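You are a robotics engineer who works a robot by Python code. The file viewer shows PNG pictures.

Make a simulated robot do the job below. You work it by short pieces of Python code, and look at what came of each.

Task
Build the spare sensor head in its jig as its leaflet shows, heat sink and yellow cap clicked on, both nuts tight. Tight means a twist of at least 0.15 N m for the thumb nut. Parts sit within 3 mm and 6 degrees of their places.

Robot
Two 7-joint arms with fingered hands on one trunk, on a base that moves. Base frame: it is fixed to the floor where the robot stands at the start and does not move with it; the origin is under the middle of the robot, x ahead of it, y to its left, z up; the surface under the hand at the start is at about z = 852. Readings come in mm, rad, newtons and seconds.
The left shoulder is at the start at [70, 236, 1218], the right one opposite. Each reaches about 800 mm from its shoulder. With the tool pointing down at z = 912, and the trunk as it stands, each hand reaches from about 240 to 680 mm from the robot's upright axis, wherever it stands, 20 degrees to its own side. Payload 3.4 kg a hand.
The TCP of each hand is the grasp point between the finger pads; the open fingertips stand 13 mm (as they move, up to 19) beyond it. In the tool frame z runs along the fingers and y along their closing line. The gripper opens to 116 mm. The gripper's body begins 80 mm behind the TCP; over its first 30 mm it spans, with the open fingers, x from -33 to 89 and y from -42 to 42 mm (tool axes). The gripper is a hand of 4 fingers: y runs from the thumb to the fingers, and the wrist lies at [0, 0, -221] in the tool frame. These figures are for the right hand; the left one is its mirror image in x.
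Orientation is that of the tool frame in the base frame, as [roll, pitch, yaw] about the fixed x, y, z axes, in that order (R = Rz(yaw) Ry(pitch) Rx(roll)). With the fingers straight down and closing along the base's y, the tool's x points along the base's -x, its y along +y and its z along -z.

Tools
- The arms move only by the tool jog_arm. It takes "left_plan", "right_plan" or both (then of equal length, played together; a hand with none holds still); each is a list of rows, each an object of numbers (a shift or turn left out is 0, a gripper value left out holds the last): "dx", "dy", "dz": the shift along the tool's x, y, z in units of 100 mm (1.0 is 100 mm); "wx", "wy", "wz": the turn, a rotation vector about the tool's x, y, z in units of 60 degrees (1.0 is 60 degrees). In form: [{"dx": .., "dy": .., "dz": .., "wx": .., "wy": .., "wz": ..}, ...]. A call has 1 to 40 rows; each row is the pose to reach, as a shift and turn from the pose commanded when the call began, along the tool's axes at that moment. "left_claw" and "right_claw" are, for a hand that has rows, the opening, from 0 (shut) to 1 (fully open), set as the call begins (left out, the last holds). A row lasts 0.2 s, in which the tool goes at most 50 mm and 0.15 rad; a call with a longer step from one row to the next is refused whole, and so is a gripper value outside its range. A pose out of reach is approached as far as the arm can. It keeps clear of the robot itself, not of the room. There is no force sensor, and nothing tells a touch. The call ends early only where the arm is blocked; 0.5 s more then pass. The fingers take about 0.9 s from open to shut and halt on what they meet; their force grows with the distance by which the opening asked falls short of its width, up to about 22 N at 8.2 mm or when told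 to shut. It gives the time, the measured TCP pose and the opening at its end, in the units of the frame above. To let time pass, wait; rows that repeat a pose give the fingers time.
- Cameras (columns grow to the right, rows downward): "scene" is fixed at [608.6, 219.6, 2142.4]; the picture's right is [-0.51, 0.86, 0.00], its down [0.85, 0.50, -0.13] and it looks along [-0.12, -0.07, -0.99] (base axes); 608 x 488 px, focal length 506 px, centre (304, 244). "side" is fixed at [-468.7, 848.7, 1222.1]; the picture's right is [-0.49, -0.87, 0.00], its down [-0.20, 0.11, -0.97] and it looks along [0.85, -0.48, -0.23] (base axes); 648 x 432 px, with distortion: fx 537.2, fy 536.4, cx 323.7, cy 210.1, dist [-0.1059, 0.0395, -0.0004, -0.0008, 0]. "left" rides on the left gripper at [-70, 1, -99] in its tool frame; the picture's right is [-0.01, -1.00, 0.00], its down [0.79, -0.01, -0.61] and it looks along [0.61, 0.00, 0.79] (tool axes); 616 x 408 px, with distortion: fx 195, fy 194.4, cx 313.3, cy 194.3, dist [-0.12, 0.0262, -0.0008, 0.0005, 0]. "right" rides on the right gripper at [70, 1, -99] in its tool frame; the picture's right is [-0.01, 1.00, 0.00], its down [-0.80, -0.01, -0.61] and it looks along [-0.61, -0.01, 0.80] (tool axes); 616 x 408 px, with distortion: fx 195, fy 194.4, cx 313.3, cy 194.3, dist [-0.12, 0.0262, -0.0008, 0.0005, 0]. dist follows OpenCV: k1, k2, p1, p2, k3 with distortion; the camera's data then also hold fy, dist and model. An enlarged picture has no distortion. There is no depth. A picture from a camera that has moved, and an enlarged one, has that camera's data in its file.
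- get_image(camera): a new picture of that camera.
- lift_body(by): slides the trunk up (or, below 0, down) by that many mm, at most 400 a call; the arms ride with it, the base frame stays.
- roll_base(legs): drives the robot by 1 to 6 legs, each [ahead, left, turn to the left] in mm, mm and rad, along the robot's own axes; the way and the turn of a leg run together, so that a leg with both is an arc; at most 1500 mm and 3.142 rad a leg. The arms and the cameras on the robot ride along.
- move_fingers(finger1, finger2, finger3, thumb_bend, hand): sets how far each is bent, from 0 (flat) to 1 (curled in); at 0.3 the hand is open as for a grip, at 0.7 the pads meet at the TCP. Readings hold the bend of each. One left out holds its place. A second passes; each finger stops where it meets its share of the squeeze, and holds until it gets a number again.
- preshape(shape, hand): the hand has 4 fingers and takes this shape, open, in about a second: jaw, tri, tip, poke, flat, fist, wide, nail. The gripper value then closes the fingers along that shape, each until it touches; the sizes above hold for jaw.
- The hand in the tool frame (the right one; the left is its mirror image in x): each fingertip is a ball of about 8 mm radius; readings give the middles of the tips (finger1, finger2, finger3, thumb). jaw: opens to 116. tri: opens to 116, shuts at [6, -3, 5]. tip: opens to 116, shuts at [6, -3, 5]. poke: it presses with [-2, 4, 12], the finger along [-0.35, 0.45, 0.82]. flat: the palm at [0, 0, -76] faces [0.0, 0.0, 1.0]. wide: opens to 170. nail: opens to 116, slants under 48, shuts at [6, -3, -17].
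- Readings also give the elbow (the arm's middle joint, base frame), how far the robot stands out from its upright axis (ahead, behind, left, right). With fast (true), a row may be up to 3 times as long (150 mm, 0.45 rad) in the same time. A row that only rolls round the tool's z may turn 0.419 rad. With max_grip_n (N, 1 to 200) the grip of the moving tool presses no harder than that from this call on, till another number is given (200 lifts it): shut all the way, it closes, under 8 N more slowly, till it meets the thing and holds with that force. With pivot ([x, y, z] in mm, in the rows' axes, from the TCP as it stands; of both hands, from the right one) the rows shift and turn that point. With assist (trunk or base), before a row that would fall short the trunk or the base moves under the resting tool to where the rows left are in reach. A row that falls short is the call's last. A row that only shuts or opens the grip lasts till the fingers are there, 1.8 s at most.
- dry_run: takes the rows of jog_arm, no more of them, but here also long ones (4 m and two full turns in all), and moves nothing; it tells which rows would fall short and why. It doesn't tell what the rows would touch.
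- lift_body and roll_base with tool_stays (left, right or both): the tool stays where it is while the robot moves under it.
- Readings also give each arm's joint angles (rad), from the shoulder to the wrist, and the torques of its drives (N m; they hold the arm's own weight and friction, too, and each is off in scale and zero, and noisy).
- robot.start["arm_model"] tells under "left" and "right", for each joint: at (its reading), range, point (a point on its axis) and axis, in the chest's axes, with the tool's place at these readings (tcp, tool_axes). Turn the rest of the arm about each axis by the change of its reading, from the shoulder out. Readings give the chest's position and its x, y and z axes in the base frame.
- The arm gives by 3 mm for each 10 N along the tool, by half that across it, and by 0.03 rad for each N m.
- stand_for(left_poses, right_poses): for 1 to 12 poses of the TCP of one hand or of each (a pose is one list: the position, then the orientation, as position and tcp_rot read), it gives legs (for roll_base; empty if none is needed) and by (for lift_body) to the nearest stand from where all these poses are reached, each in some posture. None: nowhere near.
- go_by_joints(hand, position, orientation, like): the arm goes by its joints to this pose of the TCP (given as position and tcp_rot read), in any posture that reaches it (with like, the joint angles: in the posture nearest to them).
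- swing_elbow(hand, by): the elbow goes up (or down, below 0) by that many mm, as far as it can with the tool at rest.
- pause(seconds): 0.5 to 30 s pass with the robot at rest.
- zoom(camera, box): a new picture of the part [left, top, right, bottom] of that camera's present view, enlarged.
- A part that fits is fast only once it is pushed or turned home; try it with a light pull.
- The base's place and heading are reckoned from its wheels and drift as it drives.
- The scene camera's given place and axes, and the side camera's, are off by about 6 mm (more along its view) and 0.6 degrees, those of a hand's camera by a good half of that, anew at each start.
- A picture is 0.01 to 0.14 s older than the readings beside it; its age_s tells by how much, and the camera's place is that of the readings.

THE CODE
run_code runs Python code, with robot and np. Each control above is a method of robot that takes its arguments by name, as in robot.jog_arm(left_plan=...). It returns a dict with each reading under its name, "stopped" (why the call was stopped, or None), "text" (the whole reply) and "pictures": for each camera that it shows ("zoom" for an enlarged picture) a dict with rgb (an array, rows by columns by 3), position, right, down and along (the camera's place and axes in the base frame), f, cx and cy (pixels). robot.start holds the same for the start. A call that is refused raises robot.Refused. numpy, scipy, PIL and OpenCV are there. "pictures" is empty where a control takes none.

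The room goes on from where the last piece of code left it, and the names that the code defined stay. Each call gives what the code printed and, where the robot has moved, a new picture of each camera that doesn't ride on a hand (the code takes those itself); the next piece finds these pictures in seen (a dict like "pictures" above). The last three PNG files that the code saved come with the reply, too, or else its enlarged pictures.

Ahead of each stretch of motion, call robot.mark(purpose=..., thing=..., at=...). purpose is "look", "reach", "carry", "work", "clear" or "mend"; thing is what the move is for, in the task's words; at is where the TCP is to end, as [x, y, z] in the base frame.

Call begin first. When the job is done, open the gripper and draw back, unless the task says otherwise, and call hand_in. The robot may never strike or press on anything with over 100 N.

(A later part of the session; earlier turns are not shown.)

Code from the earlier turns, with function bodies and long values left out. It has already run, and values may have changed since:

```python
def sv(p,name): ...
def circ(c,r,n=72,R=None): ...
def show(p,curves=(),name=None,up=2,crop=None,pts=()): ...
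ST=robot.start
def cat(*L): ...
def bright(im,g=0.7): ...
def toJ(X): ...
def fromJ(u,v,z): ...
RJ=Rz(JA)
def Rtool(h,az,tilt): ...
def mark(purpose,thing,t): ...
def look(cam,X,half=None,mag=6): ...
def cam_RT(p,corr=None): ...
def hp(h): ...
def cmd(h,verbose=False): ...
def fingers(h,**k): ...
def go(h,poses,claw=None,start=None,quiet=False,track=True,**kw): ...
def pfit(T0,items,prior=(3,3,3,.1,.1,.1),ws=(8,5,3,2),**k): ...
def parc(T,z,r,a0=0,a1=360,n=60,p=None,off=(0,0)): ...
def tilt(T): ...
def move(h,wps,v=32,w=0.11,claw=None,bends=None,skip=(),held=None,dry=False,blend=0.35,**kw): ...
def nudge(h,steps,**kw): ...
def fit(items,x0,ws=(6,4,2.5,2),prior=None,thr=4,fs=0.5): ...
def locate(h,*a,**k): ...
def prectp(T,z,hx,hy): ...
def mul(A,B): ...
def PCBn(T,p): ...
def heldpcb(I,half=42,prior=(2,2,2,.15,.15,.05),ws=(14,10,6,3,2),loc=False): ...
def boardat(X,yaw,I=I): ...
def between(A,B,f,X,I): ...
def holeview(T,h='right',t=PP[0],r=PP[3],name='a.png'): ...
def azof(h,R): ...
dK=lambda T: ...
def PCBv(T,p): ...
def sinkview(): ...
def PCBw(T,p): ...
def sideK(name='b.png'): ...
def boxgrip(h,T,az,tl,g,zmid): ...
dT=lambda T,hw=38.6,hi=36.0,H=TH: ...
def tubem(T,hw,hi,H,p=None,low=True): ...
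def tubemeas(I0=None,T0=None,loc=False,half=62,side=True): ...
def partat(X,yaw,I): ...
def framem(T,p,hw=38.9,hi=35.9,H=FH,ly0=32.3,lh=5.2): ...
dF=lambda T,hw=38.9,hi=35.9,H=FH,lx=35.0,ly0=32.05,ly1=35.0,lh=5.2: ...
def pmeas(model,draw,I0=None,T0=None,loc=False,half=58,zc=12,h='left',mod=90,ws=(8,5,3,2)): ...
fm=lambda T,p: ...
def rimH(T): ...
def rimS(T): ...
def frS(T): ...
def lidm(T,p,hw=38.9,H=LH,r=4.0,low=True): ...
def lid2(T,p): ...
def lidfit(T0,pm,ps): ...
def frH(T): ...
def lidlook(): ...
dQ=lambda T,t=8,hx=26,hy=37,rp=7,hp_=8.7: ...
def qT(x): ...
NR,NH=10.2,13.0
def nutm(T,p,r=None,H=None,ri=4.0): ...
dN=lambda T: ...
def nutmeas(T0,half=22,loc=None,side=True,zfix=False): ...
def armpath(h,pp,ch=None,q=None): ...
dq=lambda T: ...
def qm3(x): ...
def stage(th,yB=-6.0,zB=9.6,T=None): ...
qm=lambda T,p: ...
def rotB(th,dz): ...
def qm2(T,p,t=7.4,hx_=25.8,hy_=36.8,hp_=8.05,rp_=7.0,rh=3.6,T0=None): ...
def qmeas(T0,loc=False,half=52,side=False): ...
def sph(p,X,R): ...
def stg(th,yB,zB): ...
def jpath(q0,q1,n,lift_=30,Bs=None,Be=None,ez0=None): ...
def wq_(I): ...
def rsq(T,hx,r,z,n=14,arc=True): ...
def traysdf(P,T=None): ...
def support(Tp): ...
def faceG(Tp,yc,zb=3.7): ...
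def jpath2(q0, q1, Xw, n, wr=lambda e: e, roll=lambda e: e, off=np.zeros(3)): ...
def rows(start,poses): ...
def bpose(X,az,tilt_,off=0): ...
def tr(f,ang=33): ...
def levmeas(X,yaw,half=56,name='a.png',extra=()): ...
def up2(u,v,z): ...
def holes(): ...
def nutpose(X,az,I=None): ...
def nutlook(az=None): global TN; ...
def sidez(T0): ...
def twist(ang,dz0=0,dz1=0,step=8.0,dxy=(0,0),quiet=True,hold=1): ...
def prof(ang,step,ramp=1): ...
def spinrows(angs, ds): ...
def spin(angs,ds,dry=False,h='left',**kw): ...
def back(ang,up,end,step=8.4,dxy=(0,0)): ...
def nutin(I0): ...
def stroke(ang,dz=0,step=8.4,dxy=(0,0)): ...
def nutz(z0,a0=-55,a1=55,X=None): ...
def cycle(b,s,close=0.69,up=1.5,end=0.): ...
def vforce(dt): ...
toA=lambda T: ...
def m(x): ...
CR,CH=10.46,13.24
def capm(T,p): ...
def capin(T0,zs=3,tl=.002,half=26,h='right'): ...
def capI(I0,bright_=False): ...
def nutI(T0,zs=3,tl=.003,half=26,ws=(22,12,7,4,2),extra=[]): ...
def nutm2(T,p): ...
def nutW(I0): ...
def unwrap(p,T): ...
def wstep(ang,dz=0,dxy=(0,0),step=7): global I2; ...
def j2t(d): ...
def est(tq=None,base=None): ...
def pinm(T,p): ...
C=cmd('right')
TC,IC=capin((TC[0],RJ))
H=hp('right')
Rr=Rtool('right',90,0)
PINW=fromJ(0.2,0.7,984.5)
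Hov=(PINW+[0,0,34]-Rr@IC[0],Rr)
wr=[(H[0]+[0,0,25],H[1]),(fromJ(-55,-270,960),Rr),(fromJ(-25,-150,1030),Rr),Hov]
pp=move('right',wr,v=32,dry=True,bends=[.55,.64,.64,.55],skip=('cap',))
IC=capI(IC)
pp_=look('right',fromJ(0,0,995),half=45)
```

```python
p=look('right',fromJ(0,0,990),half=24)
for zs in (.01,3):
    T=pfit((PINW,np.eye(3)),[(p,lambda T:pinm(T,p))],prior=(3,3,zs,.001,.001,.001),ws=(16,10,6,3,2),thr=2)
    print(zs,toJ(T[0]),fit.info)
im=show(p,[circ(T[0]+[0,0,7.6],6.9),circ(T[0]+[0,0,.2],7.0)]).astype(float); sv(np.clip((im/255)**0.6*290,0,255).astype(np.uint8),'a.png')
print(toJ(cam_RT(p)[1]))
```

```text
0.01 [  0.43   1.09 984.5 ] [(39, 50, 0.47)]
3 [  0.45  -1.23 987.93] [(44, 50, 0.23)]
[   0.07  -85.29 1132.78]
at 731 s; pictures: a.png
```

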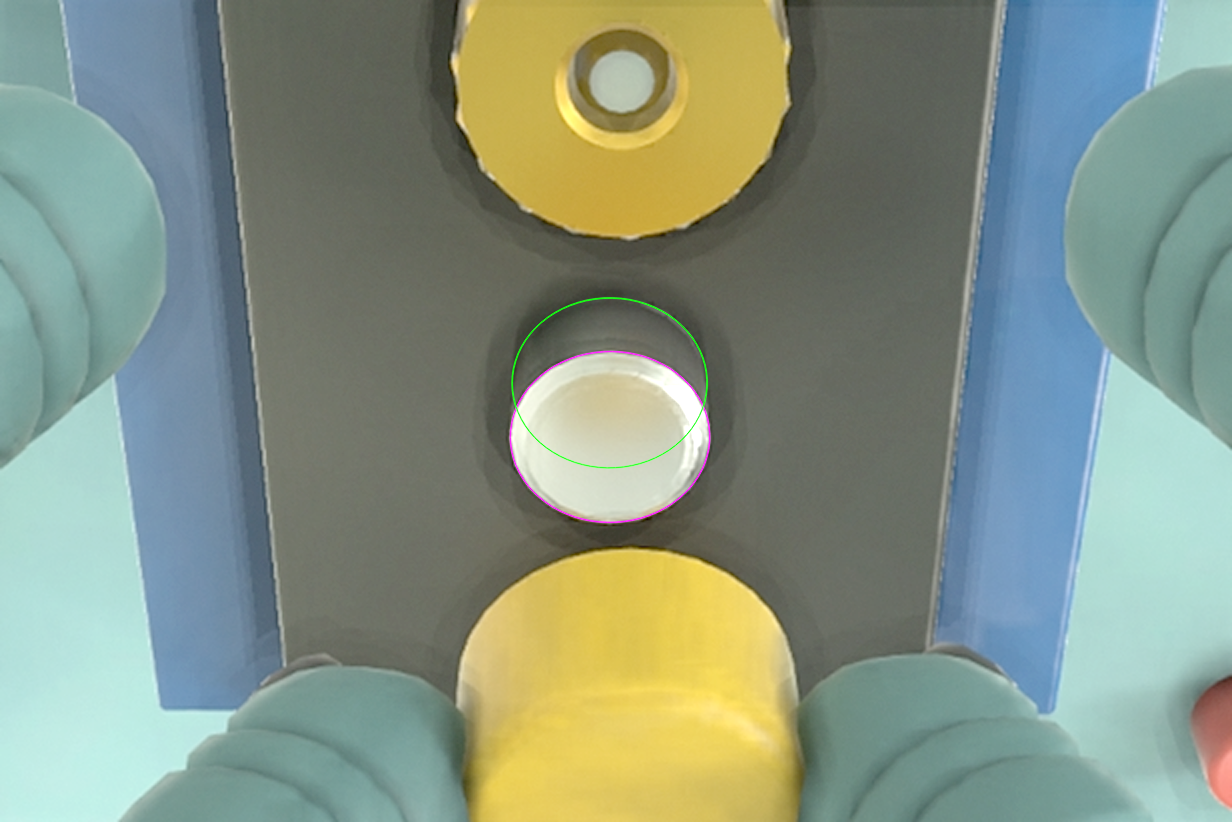

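```python
print(NR,NH)
p=look('right',fromJ(0,-8,990),half=42)
Tn=pfit((fromJ(0,-28.4,985),np.eye(3)),[(p,lambda T:nutm(T,p))],prior=(3,3,3,.002,.002,.01),ws=(16,10,6,3,2),thr=2); print('nut',toJ(Tn[0]),fit.info)
Tn2=pfit((fromJ(0,-28.4,984.6),np.eye(3)),[(p,lambda T:nutm(T,p))],prior=(3,3,.01,.002,.002,.01),ws=(16,10,6,3,2),thr=2); print('nut',toJ(Tn2[0]),fit.info)
im=show(p,dN(Tn)).astype(float); sv(np.clip((im/255)**0.6*290,0,255).astype(np.uint8),'a.png')
```

```text
10.2 13.0
nut [ -0.53 -28.36 985.95] [(92, 114, 0.37)]
nut [ -0.53 -27.83 984.6 ] [(83, 114, 0.51)]
at 731 s; pictures: a.png
```

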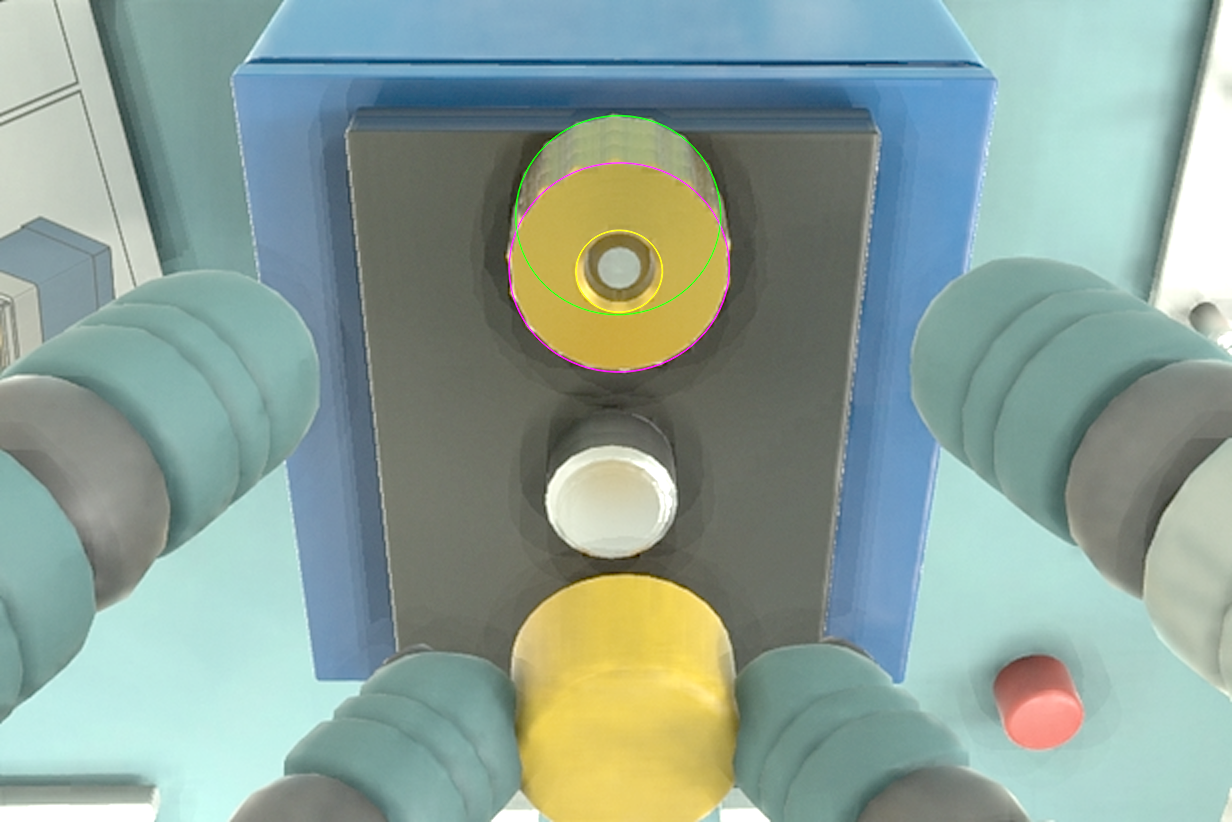

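```python
def seg(T,a,b,n=20):
    a=T[0]+T[1]@np.array(a,float); b=T[0]+T[1]@np.array(b,float); s=np.linspace(0,1,n)[:,None]; d=(b-a)/np.linalg.norm(b-a)
    return a+(b-a)*s, np.tile(d,(n,1))
def plm(T,p,hx=26.0):
    return cat(seg(T,[hx,-33,-.5],[hx,20,-.5]),seg(T,[-hx,-33,-.5],[-hx,20,-.5]),parc(T,7.6,6.95,100,260,30,p))
for hx in (25.8,26.0):
    Tp=pfit((fromJ(0.3,0.3,985),RJ),[(p,lambda T:plm(T,p,hx))],prior=(3,3,3,.01,.01,.05),ws=(10,6,3,2),thr=2); print(hx,toJ(Tp[0]),fit.info,tilt(Tp))
im=show(p,[prectp(Tp,0,25.8,36.8),circ(Tp[0]+[0,0,7.6],6.95),circ(Tp[0],7)]).astype(float); sv(np.clip((im/255)**0.6*290,0,255).astype(np.uint8),'a.png')
```

```text
25.8 [  0.82   0.98 984.49] [(64, 70, 0.39)] [-0.94 -0.08]
26.0 [  0.83   1.76 983.31] [(63, 70, 0.37)] [-0.92 -0.11]
at 731 s; pictures: a.png
```

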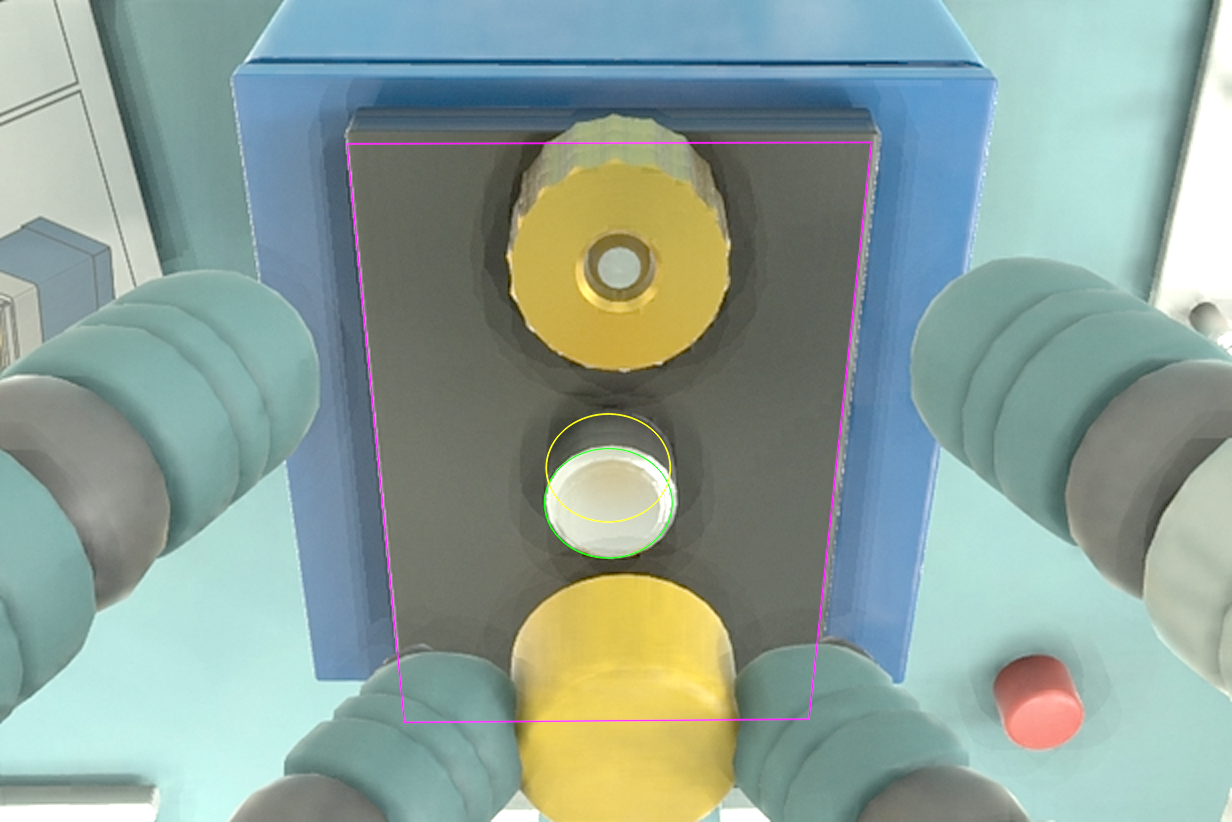

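```python
PINW=fromJ(0.4,0.3,985.3)
d=toJ(PINW)+[0,0,12]-toJ(mul(hp('right'),IC)[0]); print(d)
mark('carry','yellow cap',hp('right')[0]+RJ@d)
nudge('right',[d*[.6,.6,.35],d*[1,1,.75],d])
IC=capI(IC)
p=locate('right',look('right',fromJ(0,0,865),half=80))
print(toJ(hp('right')[0]),'cap', toJ(mul(hp('right'),IC)[0]))
p=look('right',fromJ(0,-8,990),half=36)
Tn=pfit((fromJ(-.5,-28.4,985.5),np.eye(3)),[(p,lambda T:nutm(T,p))],prior=(3,3,3,.002,.002,.01),ws=(16,10,6,3,2),thr=2); print('nut',toJ(Tn[0]),fit.info)
im=show(p,dN(Tn)+[circ(PINW,7),circ(PINW+[0,0,7.6],7)]).astype(float); sv(np.clip((im/255)**0.6*290,0,255).astype(np.uint8),'b.png')
```

```text
[  0.8   -3.11 -20.11]
right 3 rows t=732.3 at [   0.31  -18.63 1014.12] err [-0.46  1.49  0.69] mm [-0.17  0.01 -0.04] deg grip 44.7 elbow [-128. -273. 1344.] chest 1434.1 q [ 1.18  0.83 -1.99  2.31 -2.28  1.27  1.2 ]
t 732.3 [(40, 40, 0.26)] tilt [-1.14  0.16] cap in tool [-17.83   0.43  16.24] mid [-17.82   0.62   6.84]
locate right [('jr_f', 0.1), ('jr_n', 0.1)] shift [0.51 1.73 0.81] mm [ 0.04 -0.02  0.01] deg
[   1.02  -16.98 1014.93] cap [  0.6    0.79 998.63]
nut [ -0.65 -28.27 985.44] [(89, 114, 0.34)]
at 732 s; pictures: scene, side, a.png, b.png
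```

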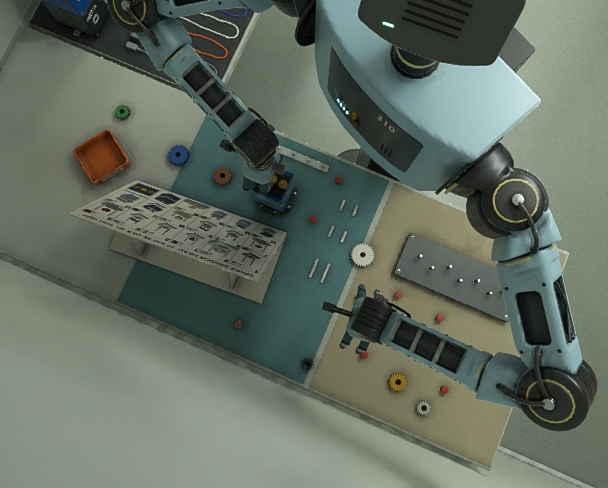

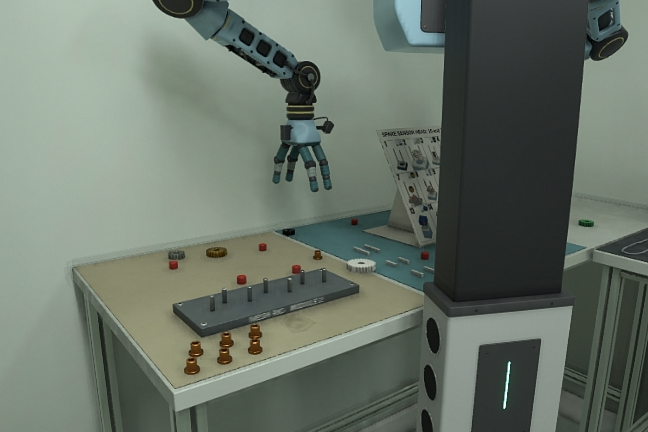

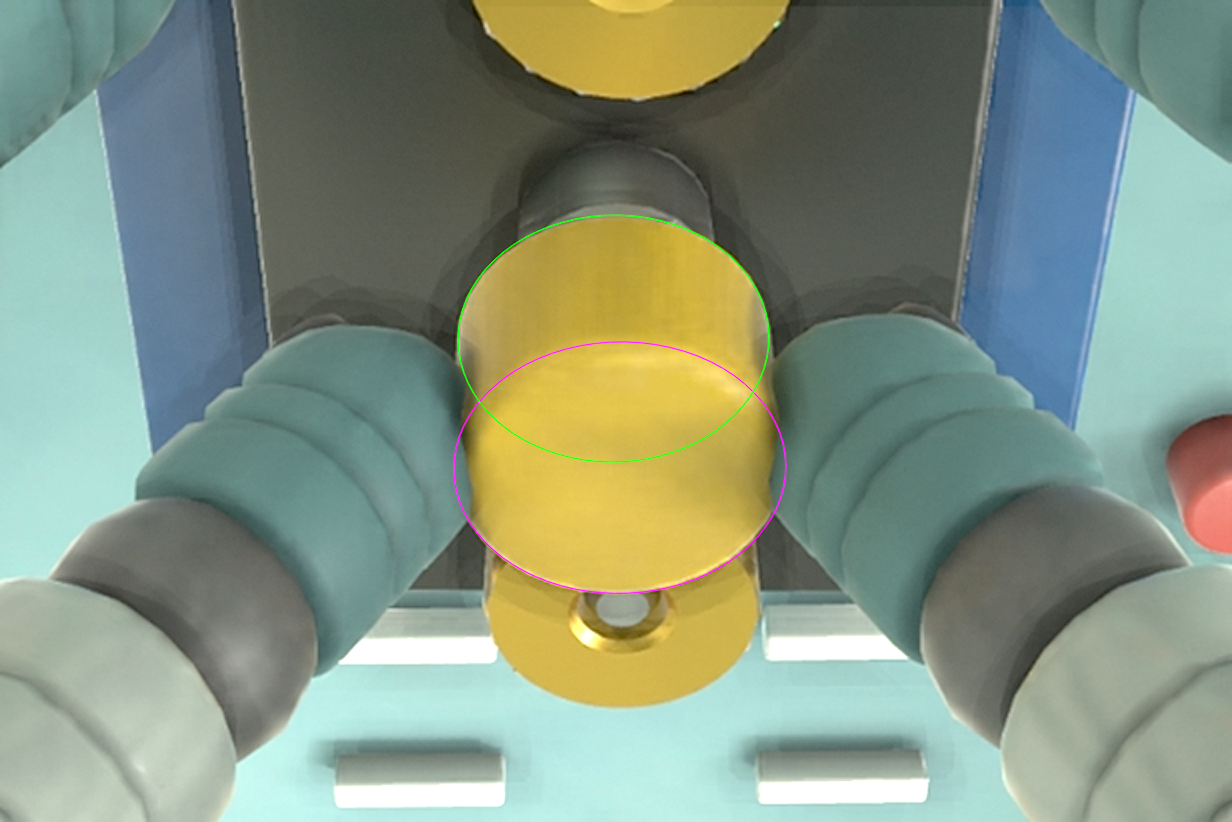

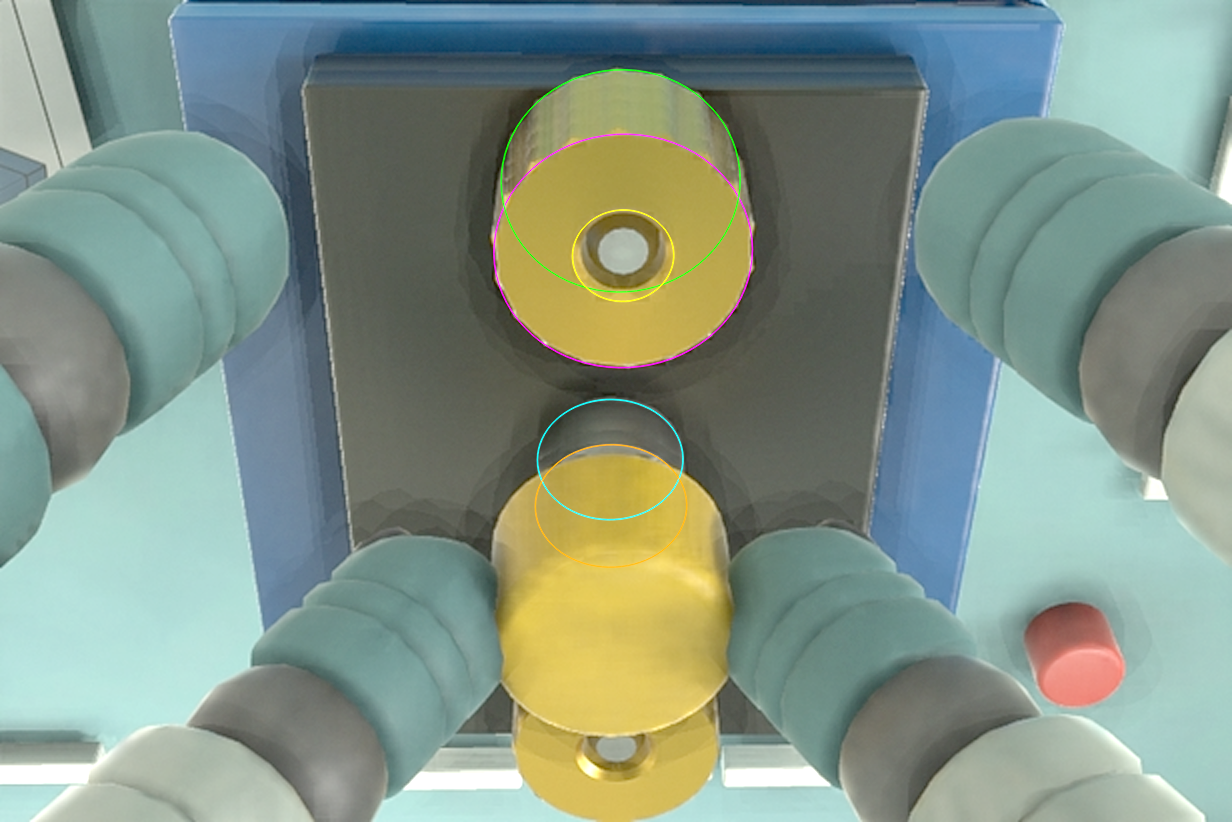

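```python
mark('carry','yellow cap',hp('right')[0]+RJ@[0,-.7,-9.5])
nudge('right',[[-.1,-.7,-3],[-.1,-.7,-6.5],[-.1,-.7,-9.5]])
IC=capI(IC)
p=locate('right',look('right',fromJ(0,0,865),half=80))
print(toJ(hp('right')[0]),'cap', toJ(mul(hp('right'),IC)[0]), ST['right_joint torques'],ST['right_fingertips'][1:3])
p=look('right',fromJ(0,-8,990),half=30)
im=show(p,[circ(PINW,7),circ(PINW,CR)]).astype(float); sv(np.clip((im/255)**0.6*290,0,255).astype(np.uint8),'b.png')
```

```text
right 3 rows t=733.2 at [   0.73  -19.78 1005.44] err [0.31 0.47 1.31] mm [-0.06  0.   -0.11] deg grip 44.7 elbow [-131. -270. 1342.] chest 1434.1 q [ 1.16  0.83 -2.    2.28 -2.3   1.25  1.19]
t 733.2 [(40, 40, 0.19)] tilt [-1.18 -1.58] cap in tool [-18.14   0.42  16.2 ] mid [-17.85   0.62   6.81]
locate right [('jr_f', 0.0), ('jr_n', 0.0)] shift [-0.13  1.49  0.48] mm [ 0.04  0.01 -0.01] deg
[   0.78  -18.29 1005.92] cap [  0.4   -0.19 989.67] [7.22, 1.82, 3.68, 3.54, -0.2, -0.03, -0.07] [[-19.1, 17.2, 7.1], [-18.6, -15.8, 5.7]]
at 733 s; pictures: scene, side, a.png, b.png
```

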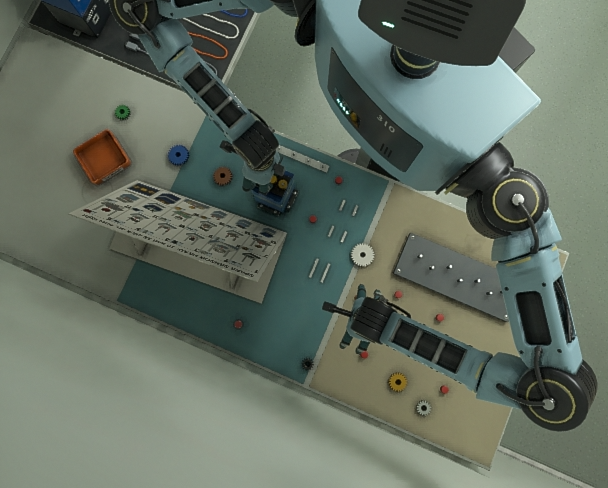

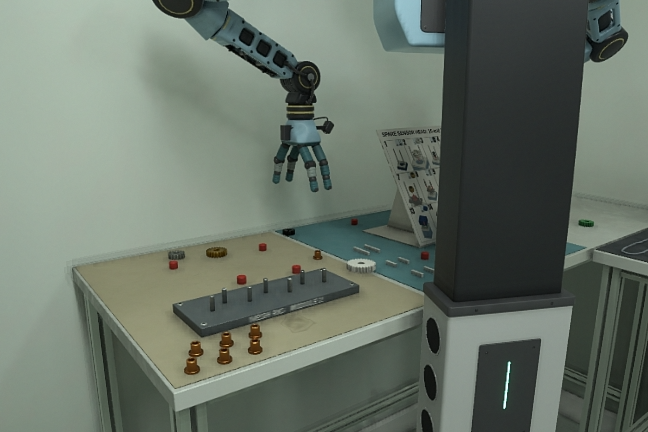

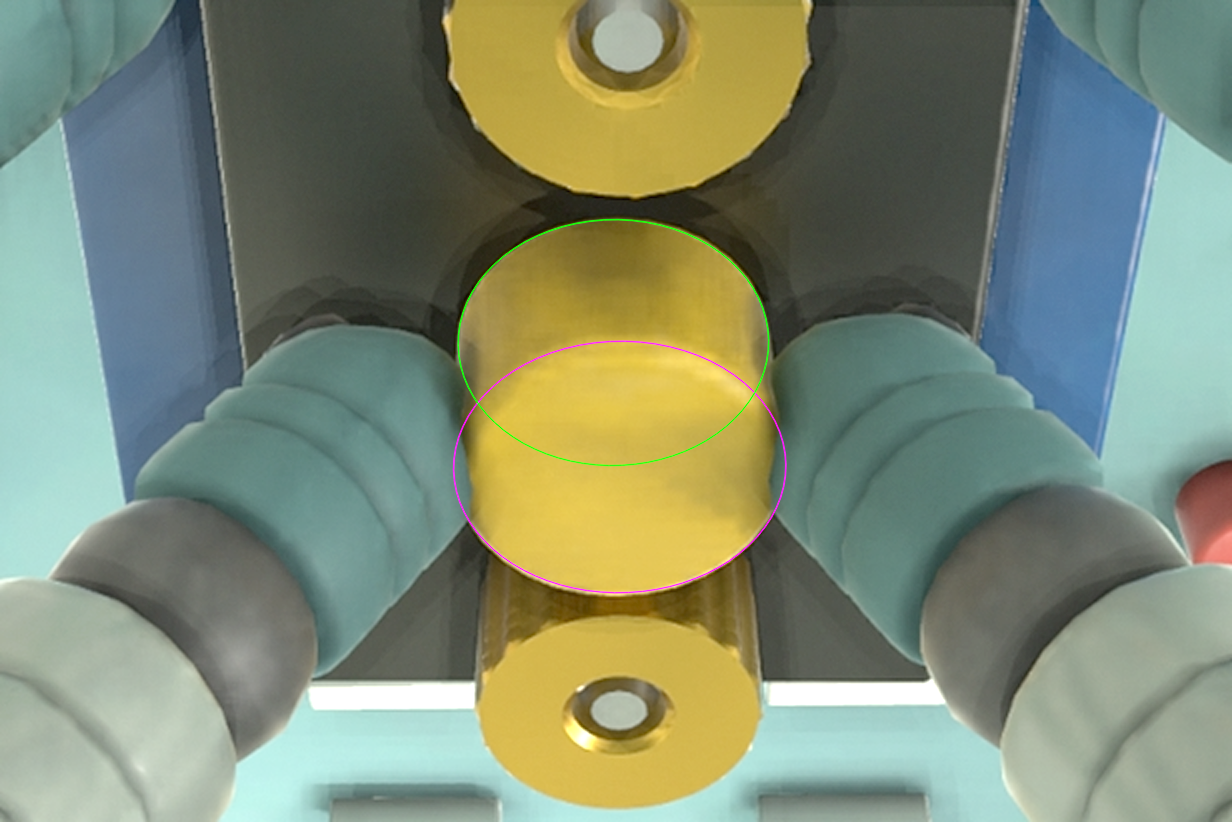

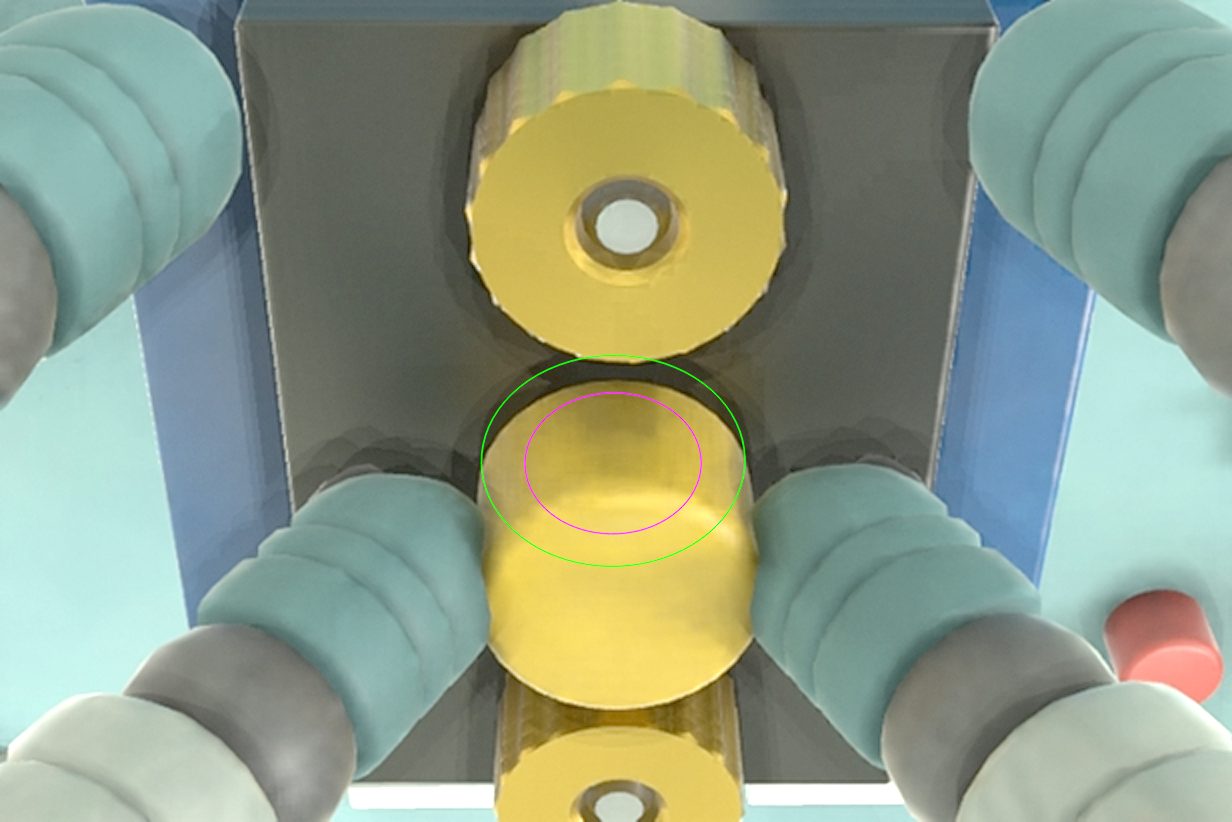

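```python
mark('work','yellow cap',hp('right')[0]+RJ@[0,0,-4.5])
nudge('right',[[0,.1,-2],[0,.2,-4],[0,.2,-5.5]])
IC=capI(IC)
p=locate('right',look('right',fromJ(0,0,865),half=80))
print(toJ(hp('right')[0]),'cap', toJ(mul(hp('right'),IC)[0]), ST['right_joint torques'],ST['right_fingertips'][1:3])
p=look('right',fromJ(0,-8,990),half=30)
im=show(p,[circ(PINW,7),circ(PINW,CR)]).astype(float); sv(np.clip((im/255)**0.6*290,0,255).astype(np.uint8),'b.png')
```

```text
right 3 rows t=734.1 at [  -0.06  -19.82 1001.74] err [-0.61 -0.04  2.6 ] mm [-0.02  0.   -0.  ] deg grip 44.7 elbow [-131. -274. 1342.] chest 1434.1 q [ 1.15  0.82 -2.    2.27 -2.31  1.25  1.19]
t 734.1 [(35, 40, 0.17)] tilt [-0.39 -0.66] cap in tool [-18.04   0.57  15.5 ] mid [-17.9    0.63   6.1 ]
locate right [('jr_f', 0.1), ('jr_n', 0.0)] shift [0.57 1.63 0.18] mm [ 0.04 -0.02  0.02] deg
[   0.71  -18.28 1001.92] cap [  0.15  -0.27 986.38] [6.37, 2.29, 3.18, 2.79, -0.11, 0.08, -0.07] [[-19.1, 17.2, 7.1], [-19.4, -15.8, 6.5]]
at 734 s; pictures: scene, side, a.png, b.png
```

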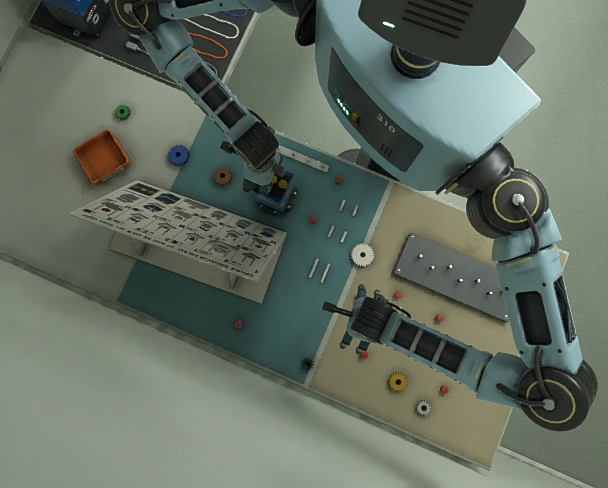

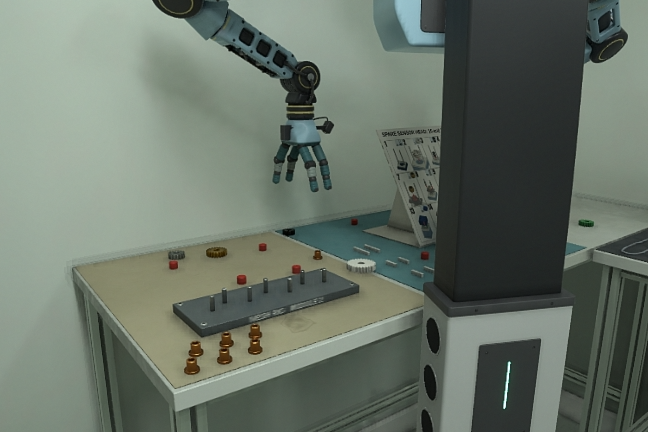

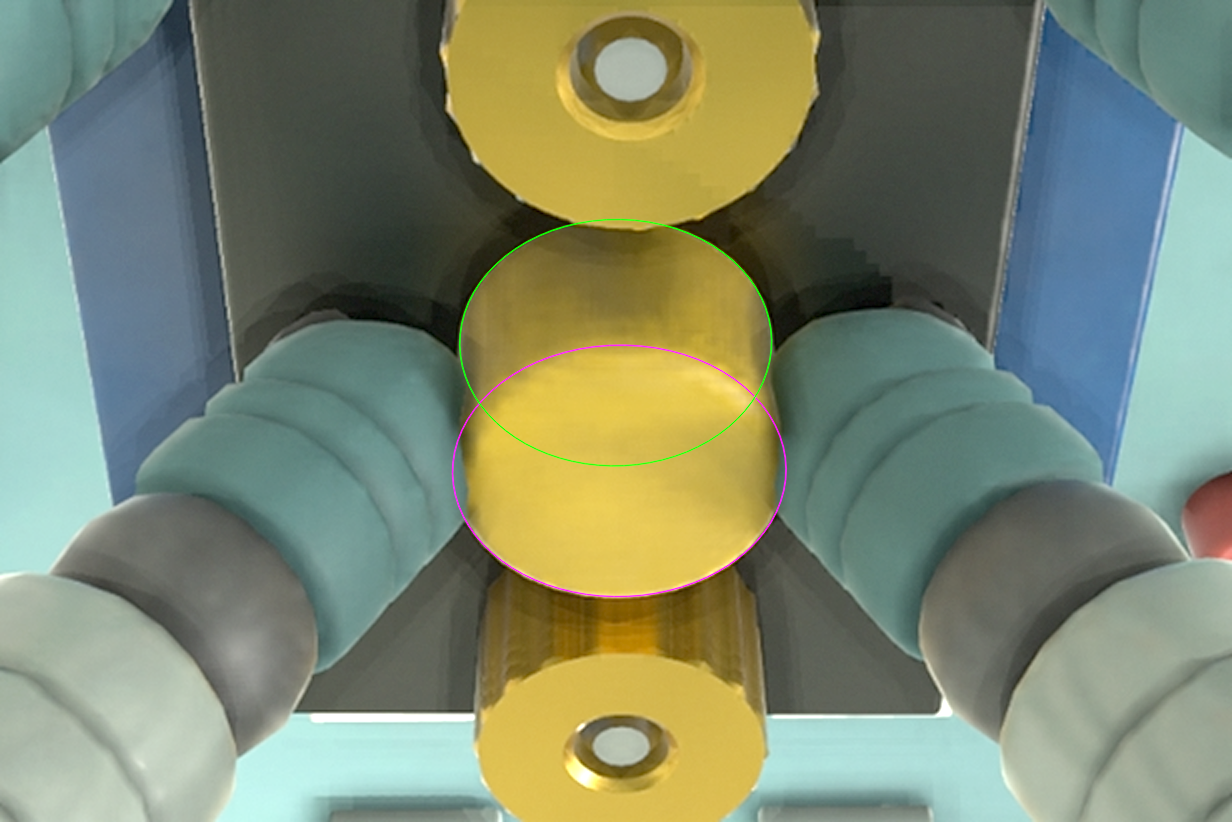

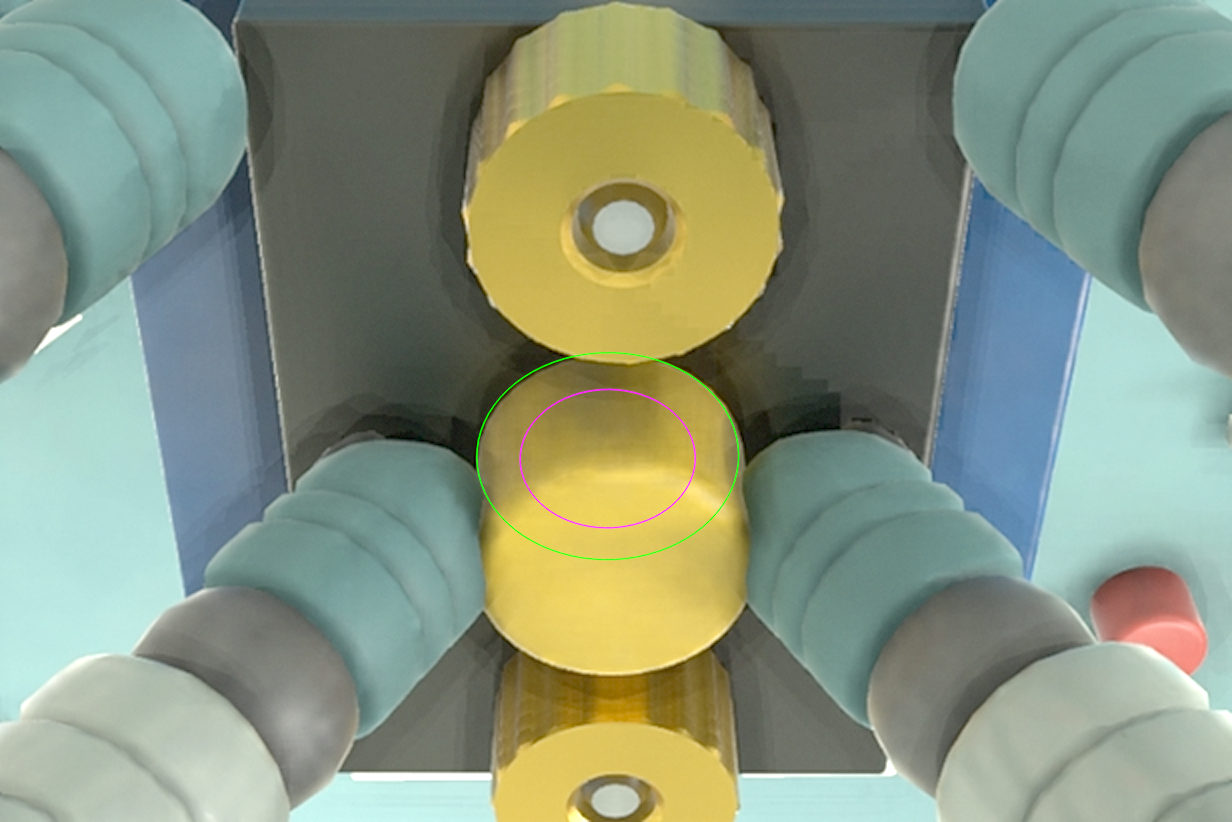

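```python
mark('work','yellow cap',hp('right')[0]+RJ@[0,0,16])
fingers('right',finger2=0.60,finger3=0.60)
nudge('right',[[0,0,8],[0,0,16],[0,0,20]])
fingers('right',finger2=0.70,finger3=0.70)
p=locate('right',look('right',fromJ(0,0,865),half=80))
print(toJ(hp('right')[0]), ST['right_joint torques'])
H=hp('right'); print([toJ(H[0]+H[1]@np.array(t)).round(1) for t in ST['right_fingertips']])
p=look('right',fromJ(0,-4,995),half=30)
im=show(p,[circ(PINW+[0,0,CH],CR),circ(PINW,CR)]).astype(float); sv(np.clip((im/255)**0.6*290,0,255).astype(np.uint8),'b.png')
TQ0=np.array(ST['right_joint torques'])
```

```text
t 735.1 bend [0.55, 0.6, 0.6, 0.55] tips [[18.2, 29.7, 5.0], [-19.2, 23.2, 4.3], [-18.7, -23.0, 5.3], [17.7, -31.0, 5.2]] w 44.7
right 3 rows t=736.1 at [  -0.91  -19.82 1018.55] err [-1.22 -0.12 -1.58] mm [-0.15 -0.06 -0.03] deg grip 44.7 elbow [-131. -272. 1346.] chest 1434.0 q [ 1.18  0.85 -1.98  2.32 -2.28  1.28  1.19]
t 737.0 bend [0.55, 0.69, 0.68, 0.55] tips [[18.2, 29.7, 5.0], [-19.1, 8.7, 5.2], [-19.3, -10.7, 5.3], [17.7, -31.0, 5.2]] w 44.7
locate right [('jr_f', 0.1), ('jr_n', 0.1)] shift [0.5  1.83 0.82] mm [ 0.04 -0.01 -0.03] deg
[  -0.23  -18.02 1019.51] [7.72, 2.37, 4.23, 3.81, -0.13, 0.13, -0.1]
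[array([ -29.9,  -36.2, 1014.6]), array([  -8.9,    1.1, 1014.2]), array([  10.5,    1.2, 1014.1]), array([  30.8,  -35.8, 1014.4])]
at 737 s; pictures: scene, side, b.png
```

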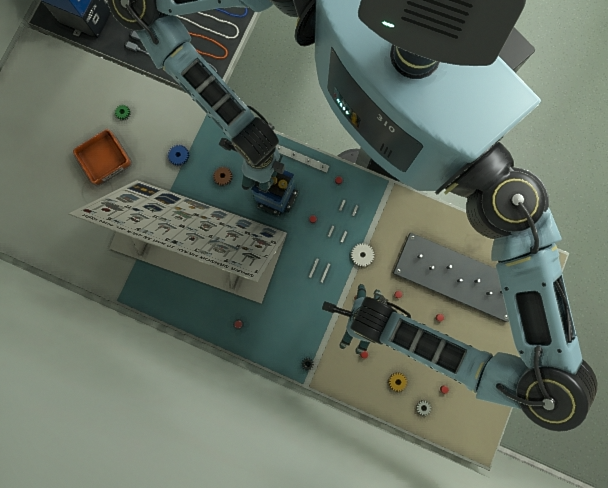

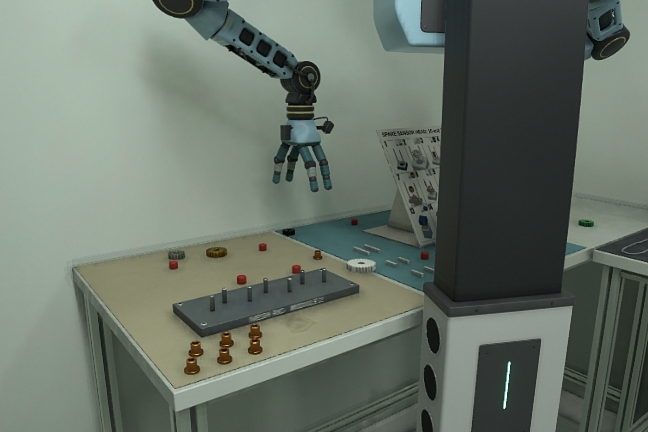

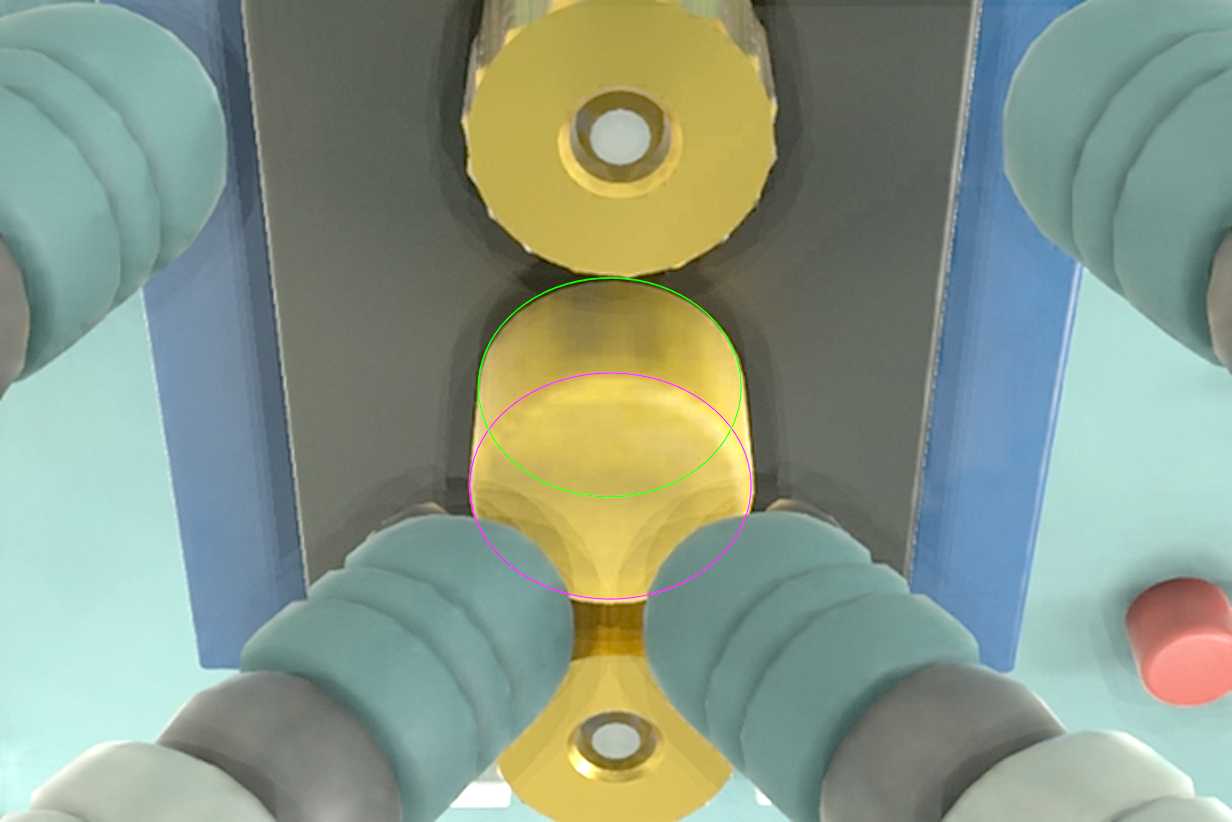

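```python
def caprel():
    p=look('right',fromJ(0,-10,992),half=34)
    Tn=pfit((fromJ(-.6,-28.3,985.3),np.eye(3)),[(p,lambda T:nutm(T,p))],prior=(3,3,.01,.001,.001,.01),ws=(12,6,3,2),thr=2); i1=fit.info
    def m(T): return cat(parc(T,0.1,CR,-75,-22,14,p),parc(T,0.1,CR,22,75,14,p))
    Tc=pfit((PINW,np.eye(3)),[(p,m)],prior=(3,3,.01,.001,.001,.01),ws=(10,6,3,2),thr=2)
    print('nut',toJ(Tn[0]),i1,'cap (z fixed)',toJ(Tc[0]),fit.info,'rel',(toJ(Tc[0])-toJ(Tn[0])).round(2))
    im=show(p,dN(Tn)+[circ(Tc[0]+[0,0,CH],CR),circ(Tc[0],CR)]).astype(float); sv(np.clip((im/255)**0.6*290,0,255).astype(np.uint8),'b.png'); return p
P_before=caprel()
fingers('right',finger2=0.73,finger3=0.73)
H=hp('right'); tp=[toJ(H[0]+H[1]@np.array(t)).round(1) for t in ST['right_fingertips']]; print(tp)
C0=cmd('right'); print(toJ(C0[0]))
mark('work','yellow cap',hp('right')[0]+RJ@[0,0,-8])
nudge('right',[[-.6,-.4,-5],[-.6,-.4,-10],[-.6,-.4,-13],[-.6,-.4,-16],[-.6,-.4,-18]])
print(ST['right_joint torques'],TQ0,ST['right_fingertips'][1:3])
p=locate('right',look('right',fromJ(0,0,865),half=80)); print(toJ(hp('right')[0]))
P_press=caprel()
```

```text
nut [ -0.6  -28.09 985.3 ] [(86, 114, 0.37)] cap (z fixed) [  0.23   0.44 985.3 ] [(28, 28, 0.22)] rel [ 0.83 28.53 -0.  ]
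t 737.9 bend [0.55, 0.71, 0.71, 0.55] tips [[18.2, 29.7, 5.0], [-19.4, 7.0, 2.9], [-19.1, -6.1, 3.1], [17.7, -31.0, 5.2]] w 44.7
[array([ -30.6,  -38.7, 1013.9]), array([  -7.9,   -1.1, 1015.8]), array([   5.2,   -1.4, 1015.6]), array([  30.1,  -38.3, 1013.7])]
[  -0.15  -19.81 1019.52]
right 5 rows t=739.4 at [   0.21  -20.74 1009.57] err [ 1.01 -0.41  8.04] mm [ 0.65 -0.1  -0.07] deg grip 44.7 elbow [-133. -272. 1342.] chest 1435.1 q [ 1.16  0.85 -1.98  2.29 -2.29  1.25  1.17]
[2.66, 2.27, -0.67, -0.29, -0.25, -0.67, -0.11] [ 7.72  2.37  4.23  3.81 -0.13  0.13 -0.1 ] [[-18.6, 5.8, 1.6], [-19.0, -6.0, 2.9]]
locate right [('jr_f', 0.1), ('jr_n', 0.1)] shift [-0.03  1.94  1.24] mm [ 0.04 -0.01  0.03] deg
[   0.42  -18.81 1010.81]
nut [ -0.54 -28.18 985.3 ] [(89, 114, 0.42)] cap (z fixed) [  0.34   0.46 985.3 ] [(28, 28, 0.22)] rel [ 0.88 28.64 -0.  ]
at 739 s; pictures: scene, side, b.png
```

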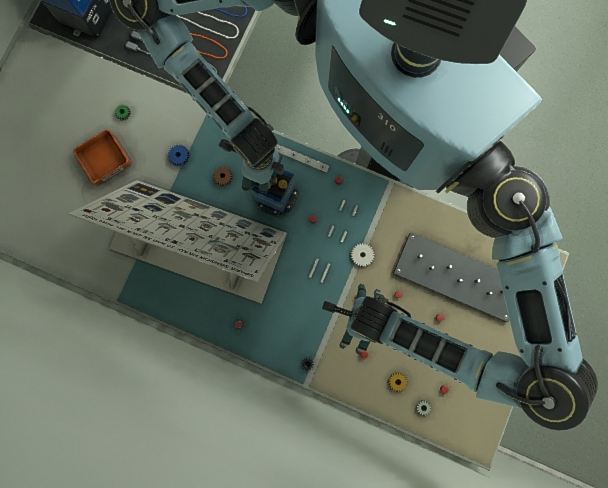

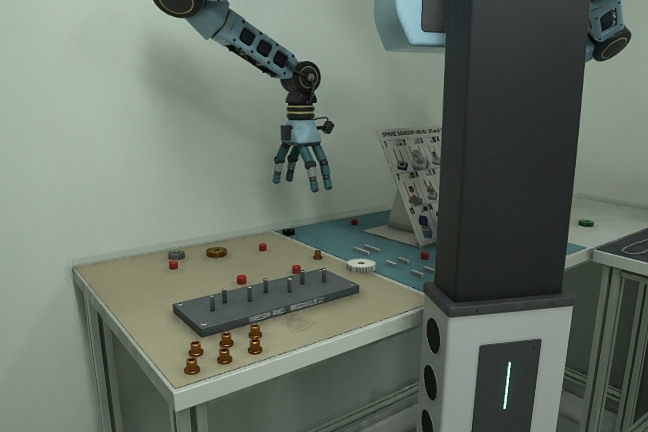

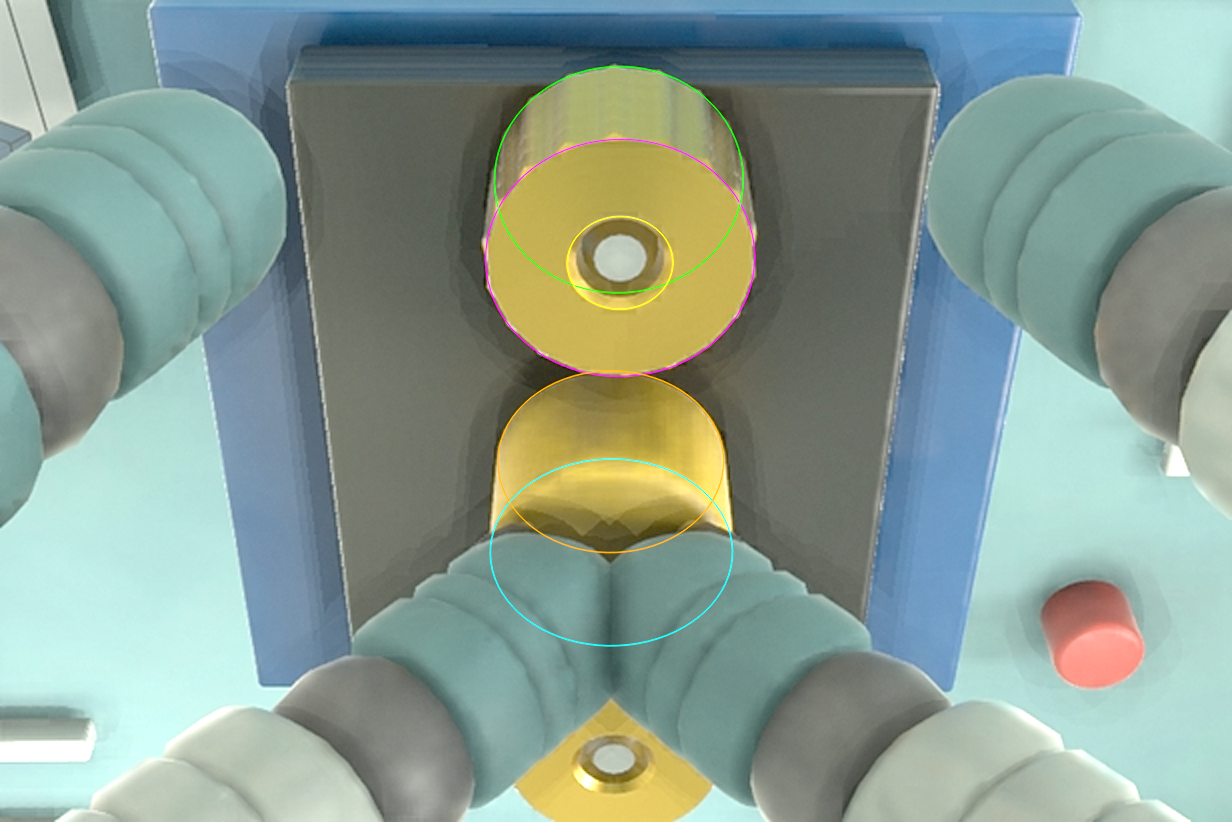

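```python
mark('work','yellow cap',hp('right')[0])
nudge('right',[[0,0,-2],[0,0,-4],[0,0,-5.5]])
print(ST['right_joint torques'],TQ0,ST['right_fingertips'][1:3])
p=locate('right',look('right',fromJ(0,0,865),half=80)); print(toJ(hp('right')[0]))
P_press2=caprel()
```

```text
right 3 rows t=740.5 at [   0.02  -20.41 1009.42] err [ 0.4   0.05 10.38] mm [ 0.84 -0.2   0.01] deg grip 44.7 elbow [-131. -277. 1348.] chest 1431.9 q [ 1.19  0.85 -2.01  2.3  -2.28  1.23  1.18]
[-1.28, 2.12, -4.97, -1.92, 0.31, -0.7, -0.15] [ 7.72  2.37  4.23  3.81 -0.13  0.13 -0.1 ] [[-19.7, 6.3, 0.8], [-19.0, -5.8, 1.7]]
locate right [('jr_f', 0.1), ('jr_n', 0.0)] shift [0.13 1.68 0.57] mm [ 0.04 -0.01  0.02] deg
[   0.36  -18.75 1009.99]
nut [ -0.57 -28.11 985.3 ] [(87, 114, 0.41)] cap (z fixed) [  0.31   0.52 985.3 ] [(28, 28, 0.19)] rel [ 0.88 28.63 -0.  ]
at 741 s; pictures: scene, side, b.png
```

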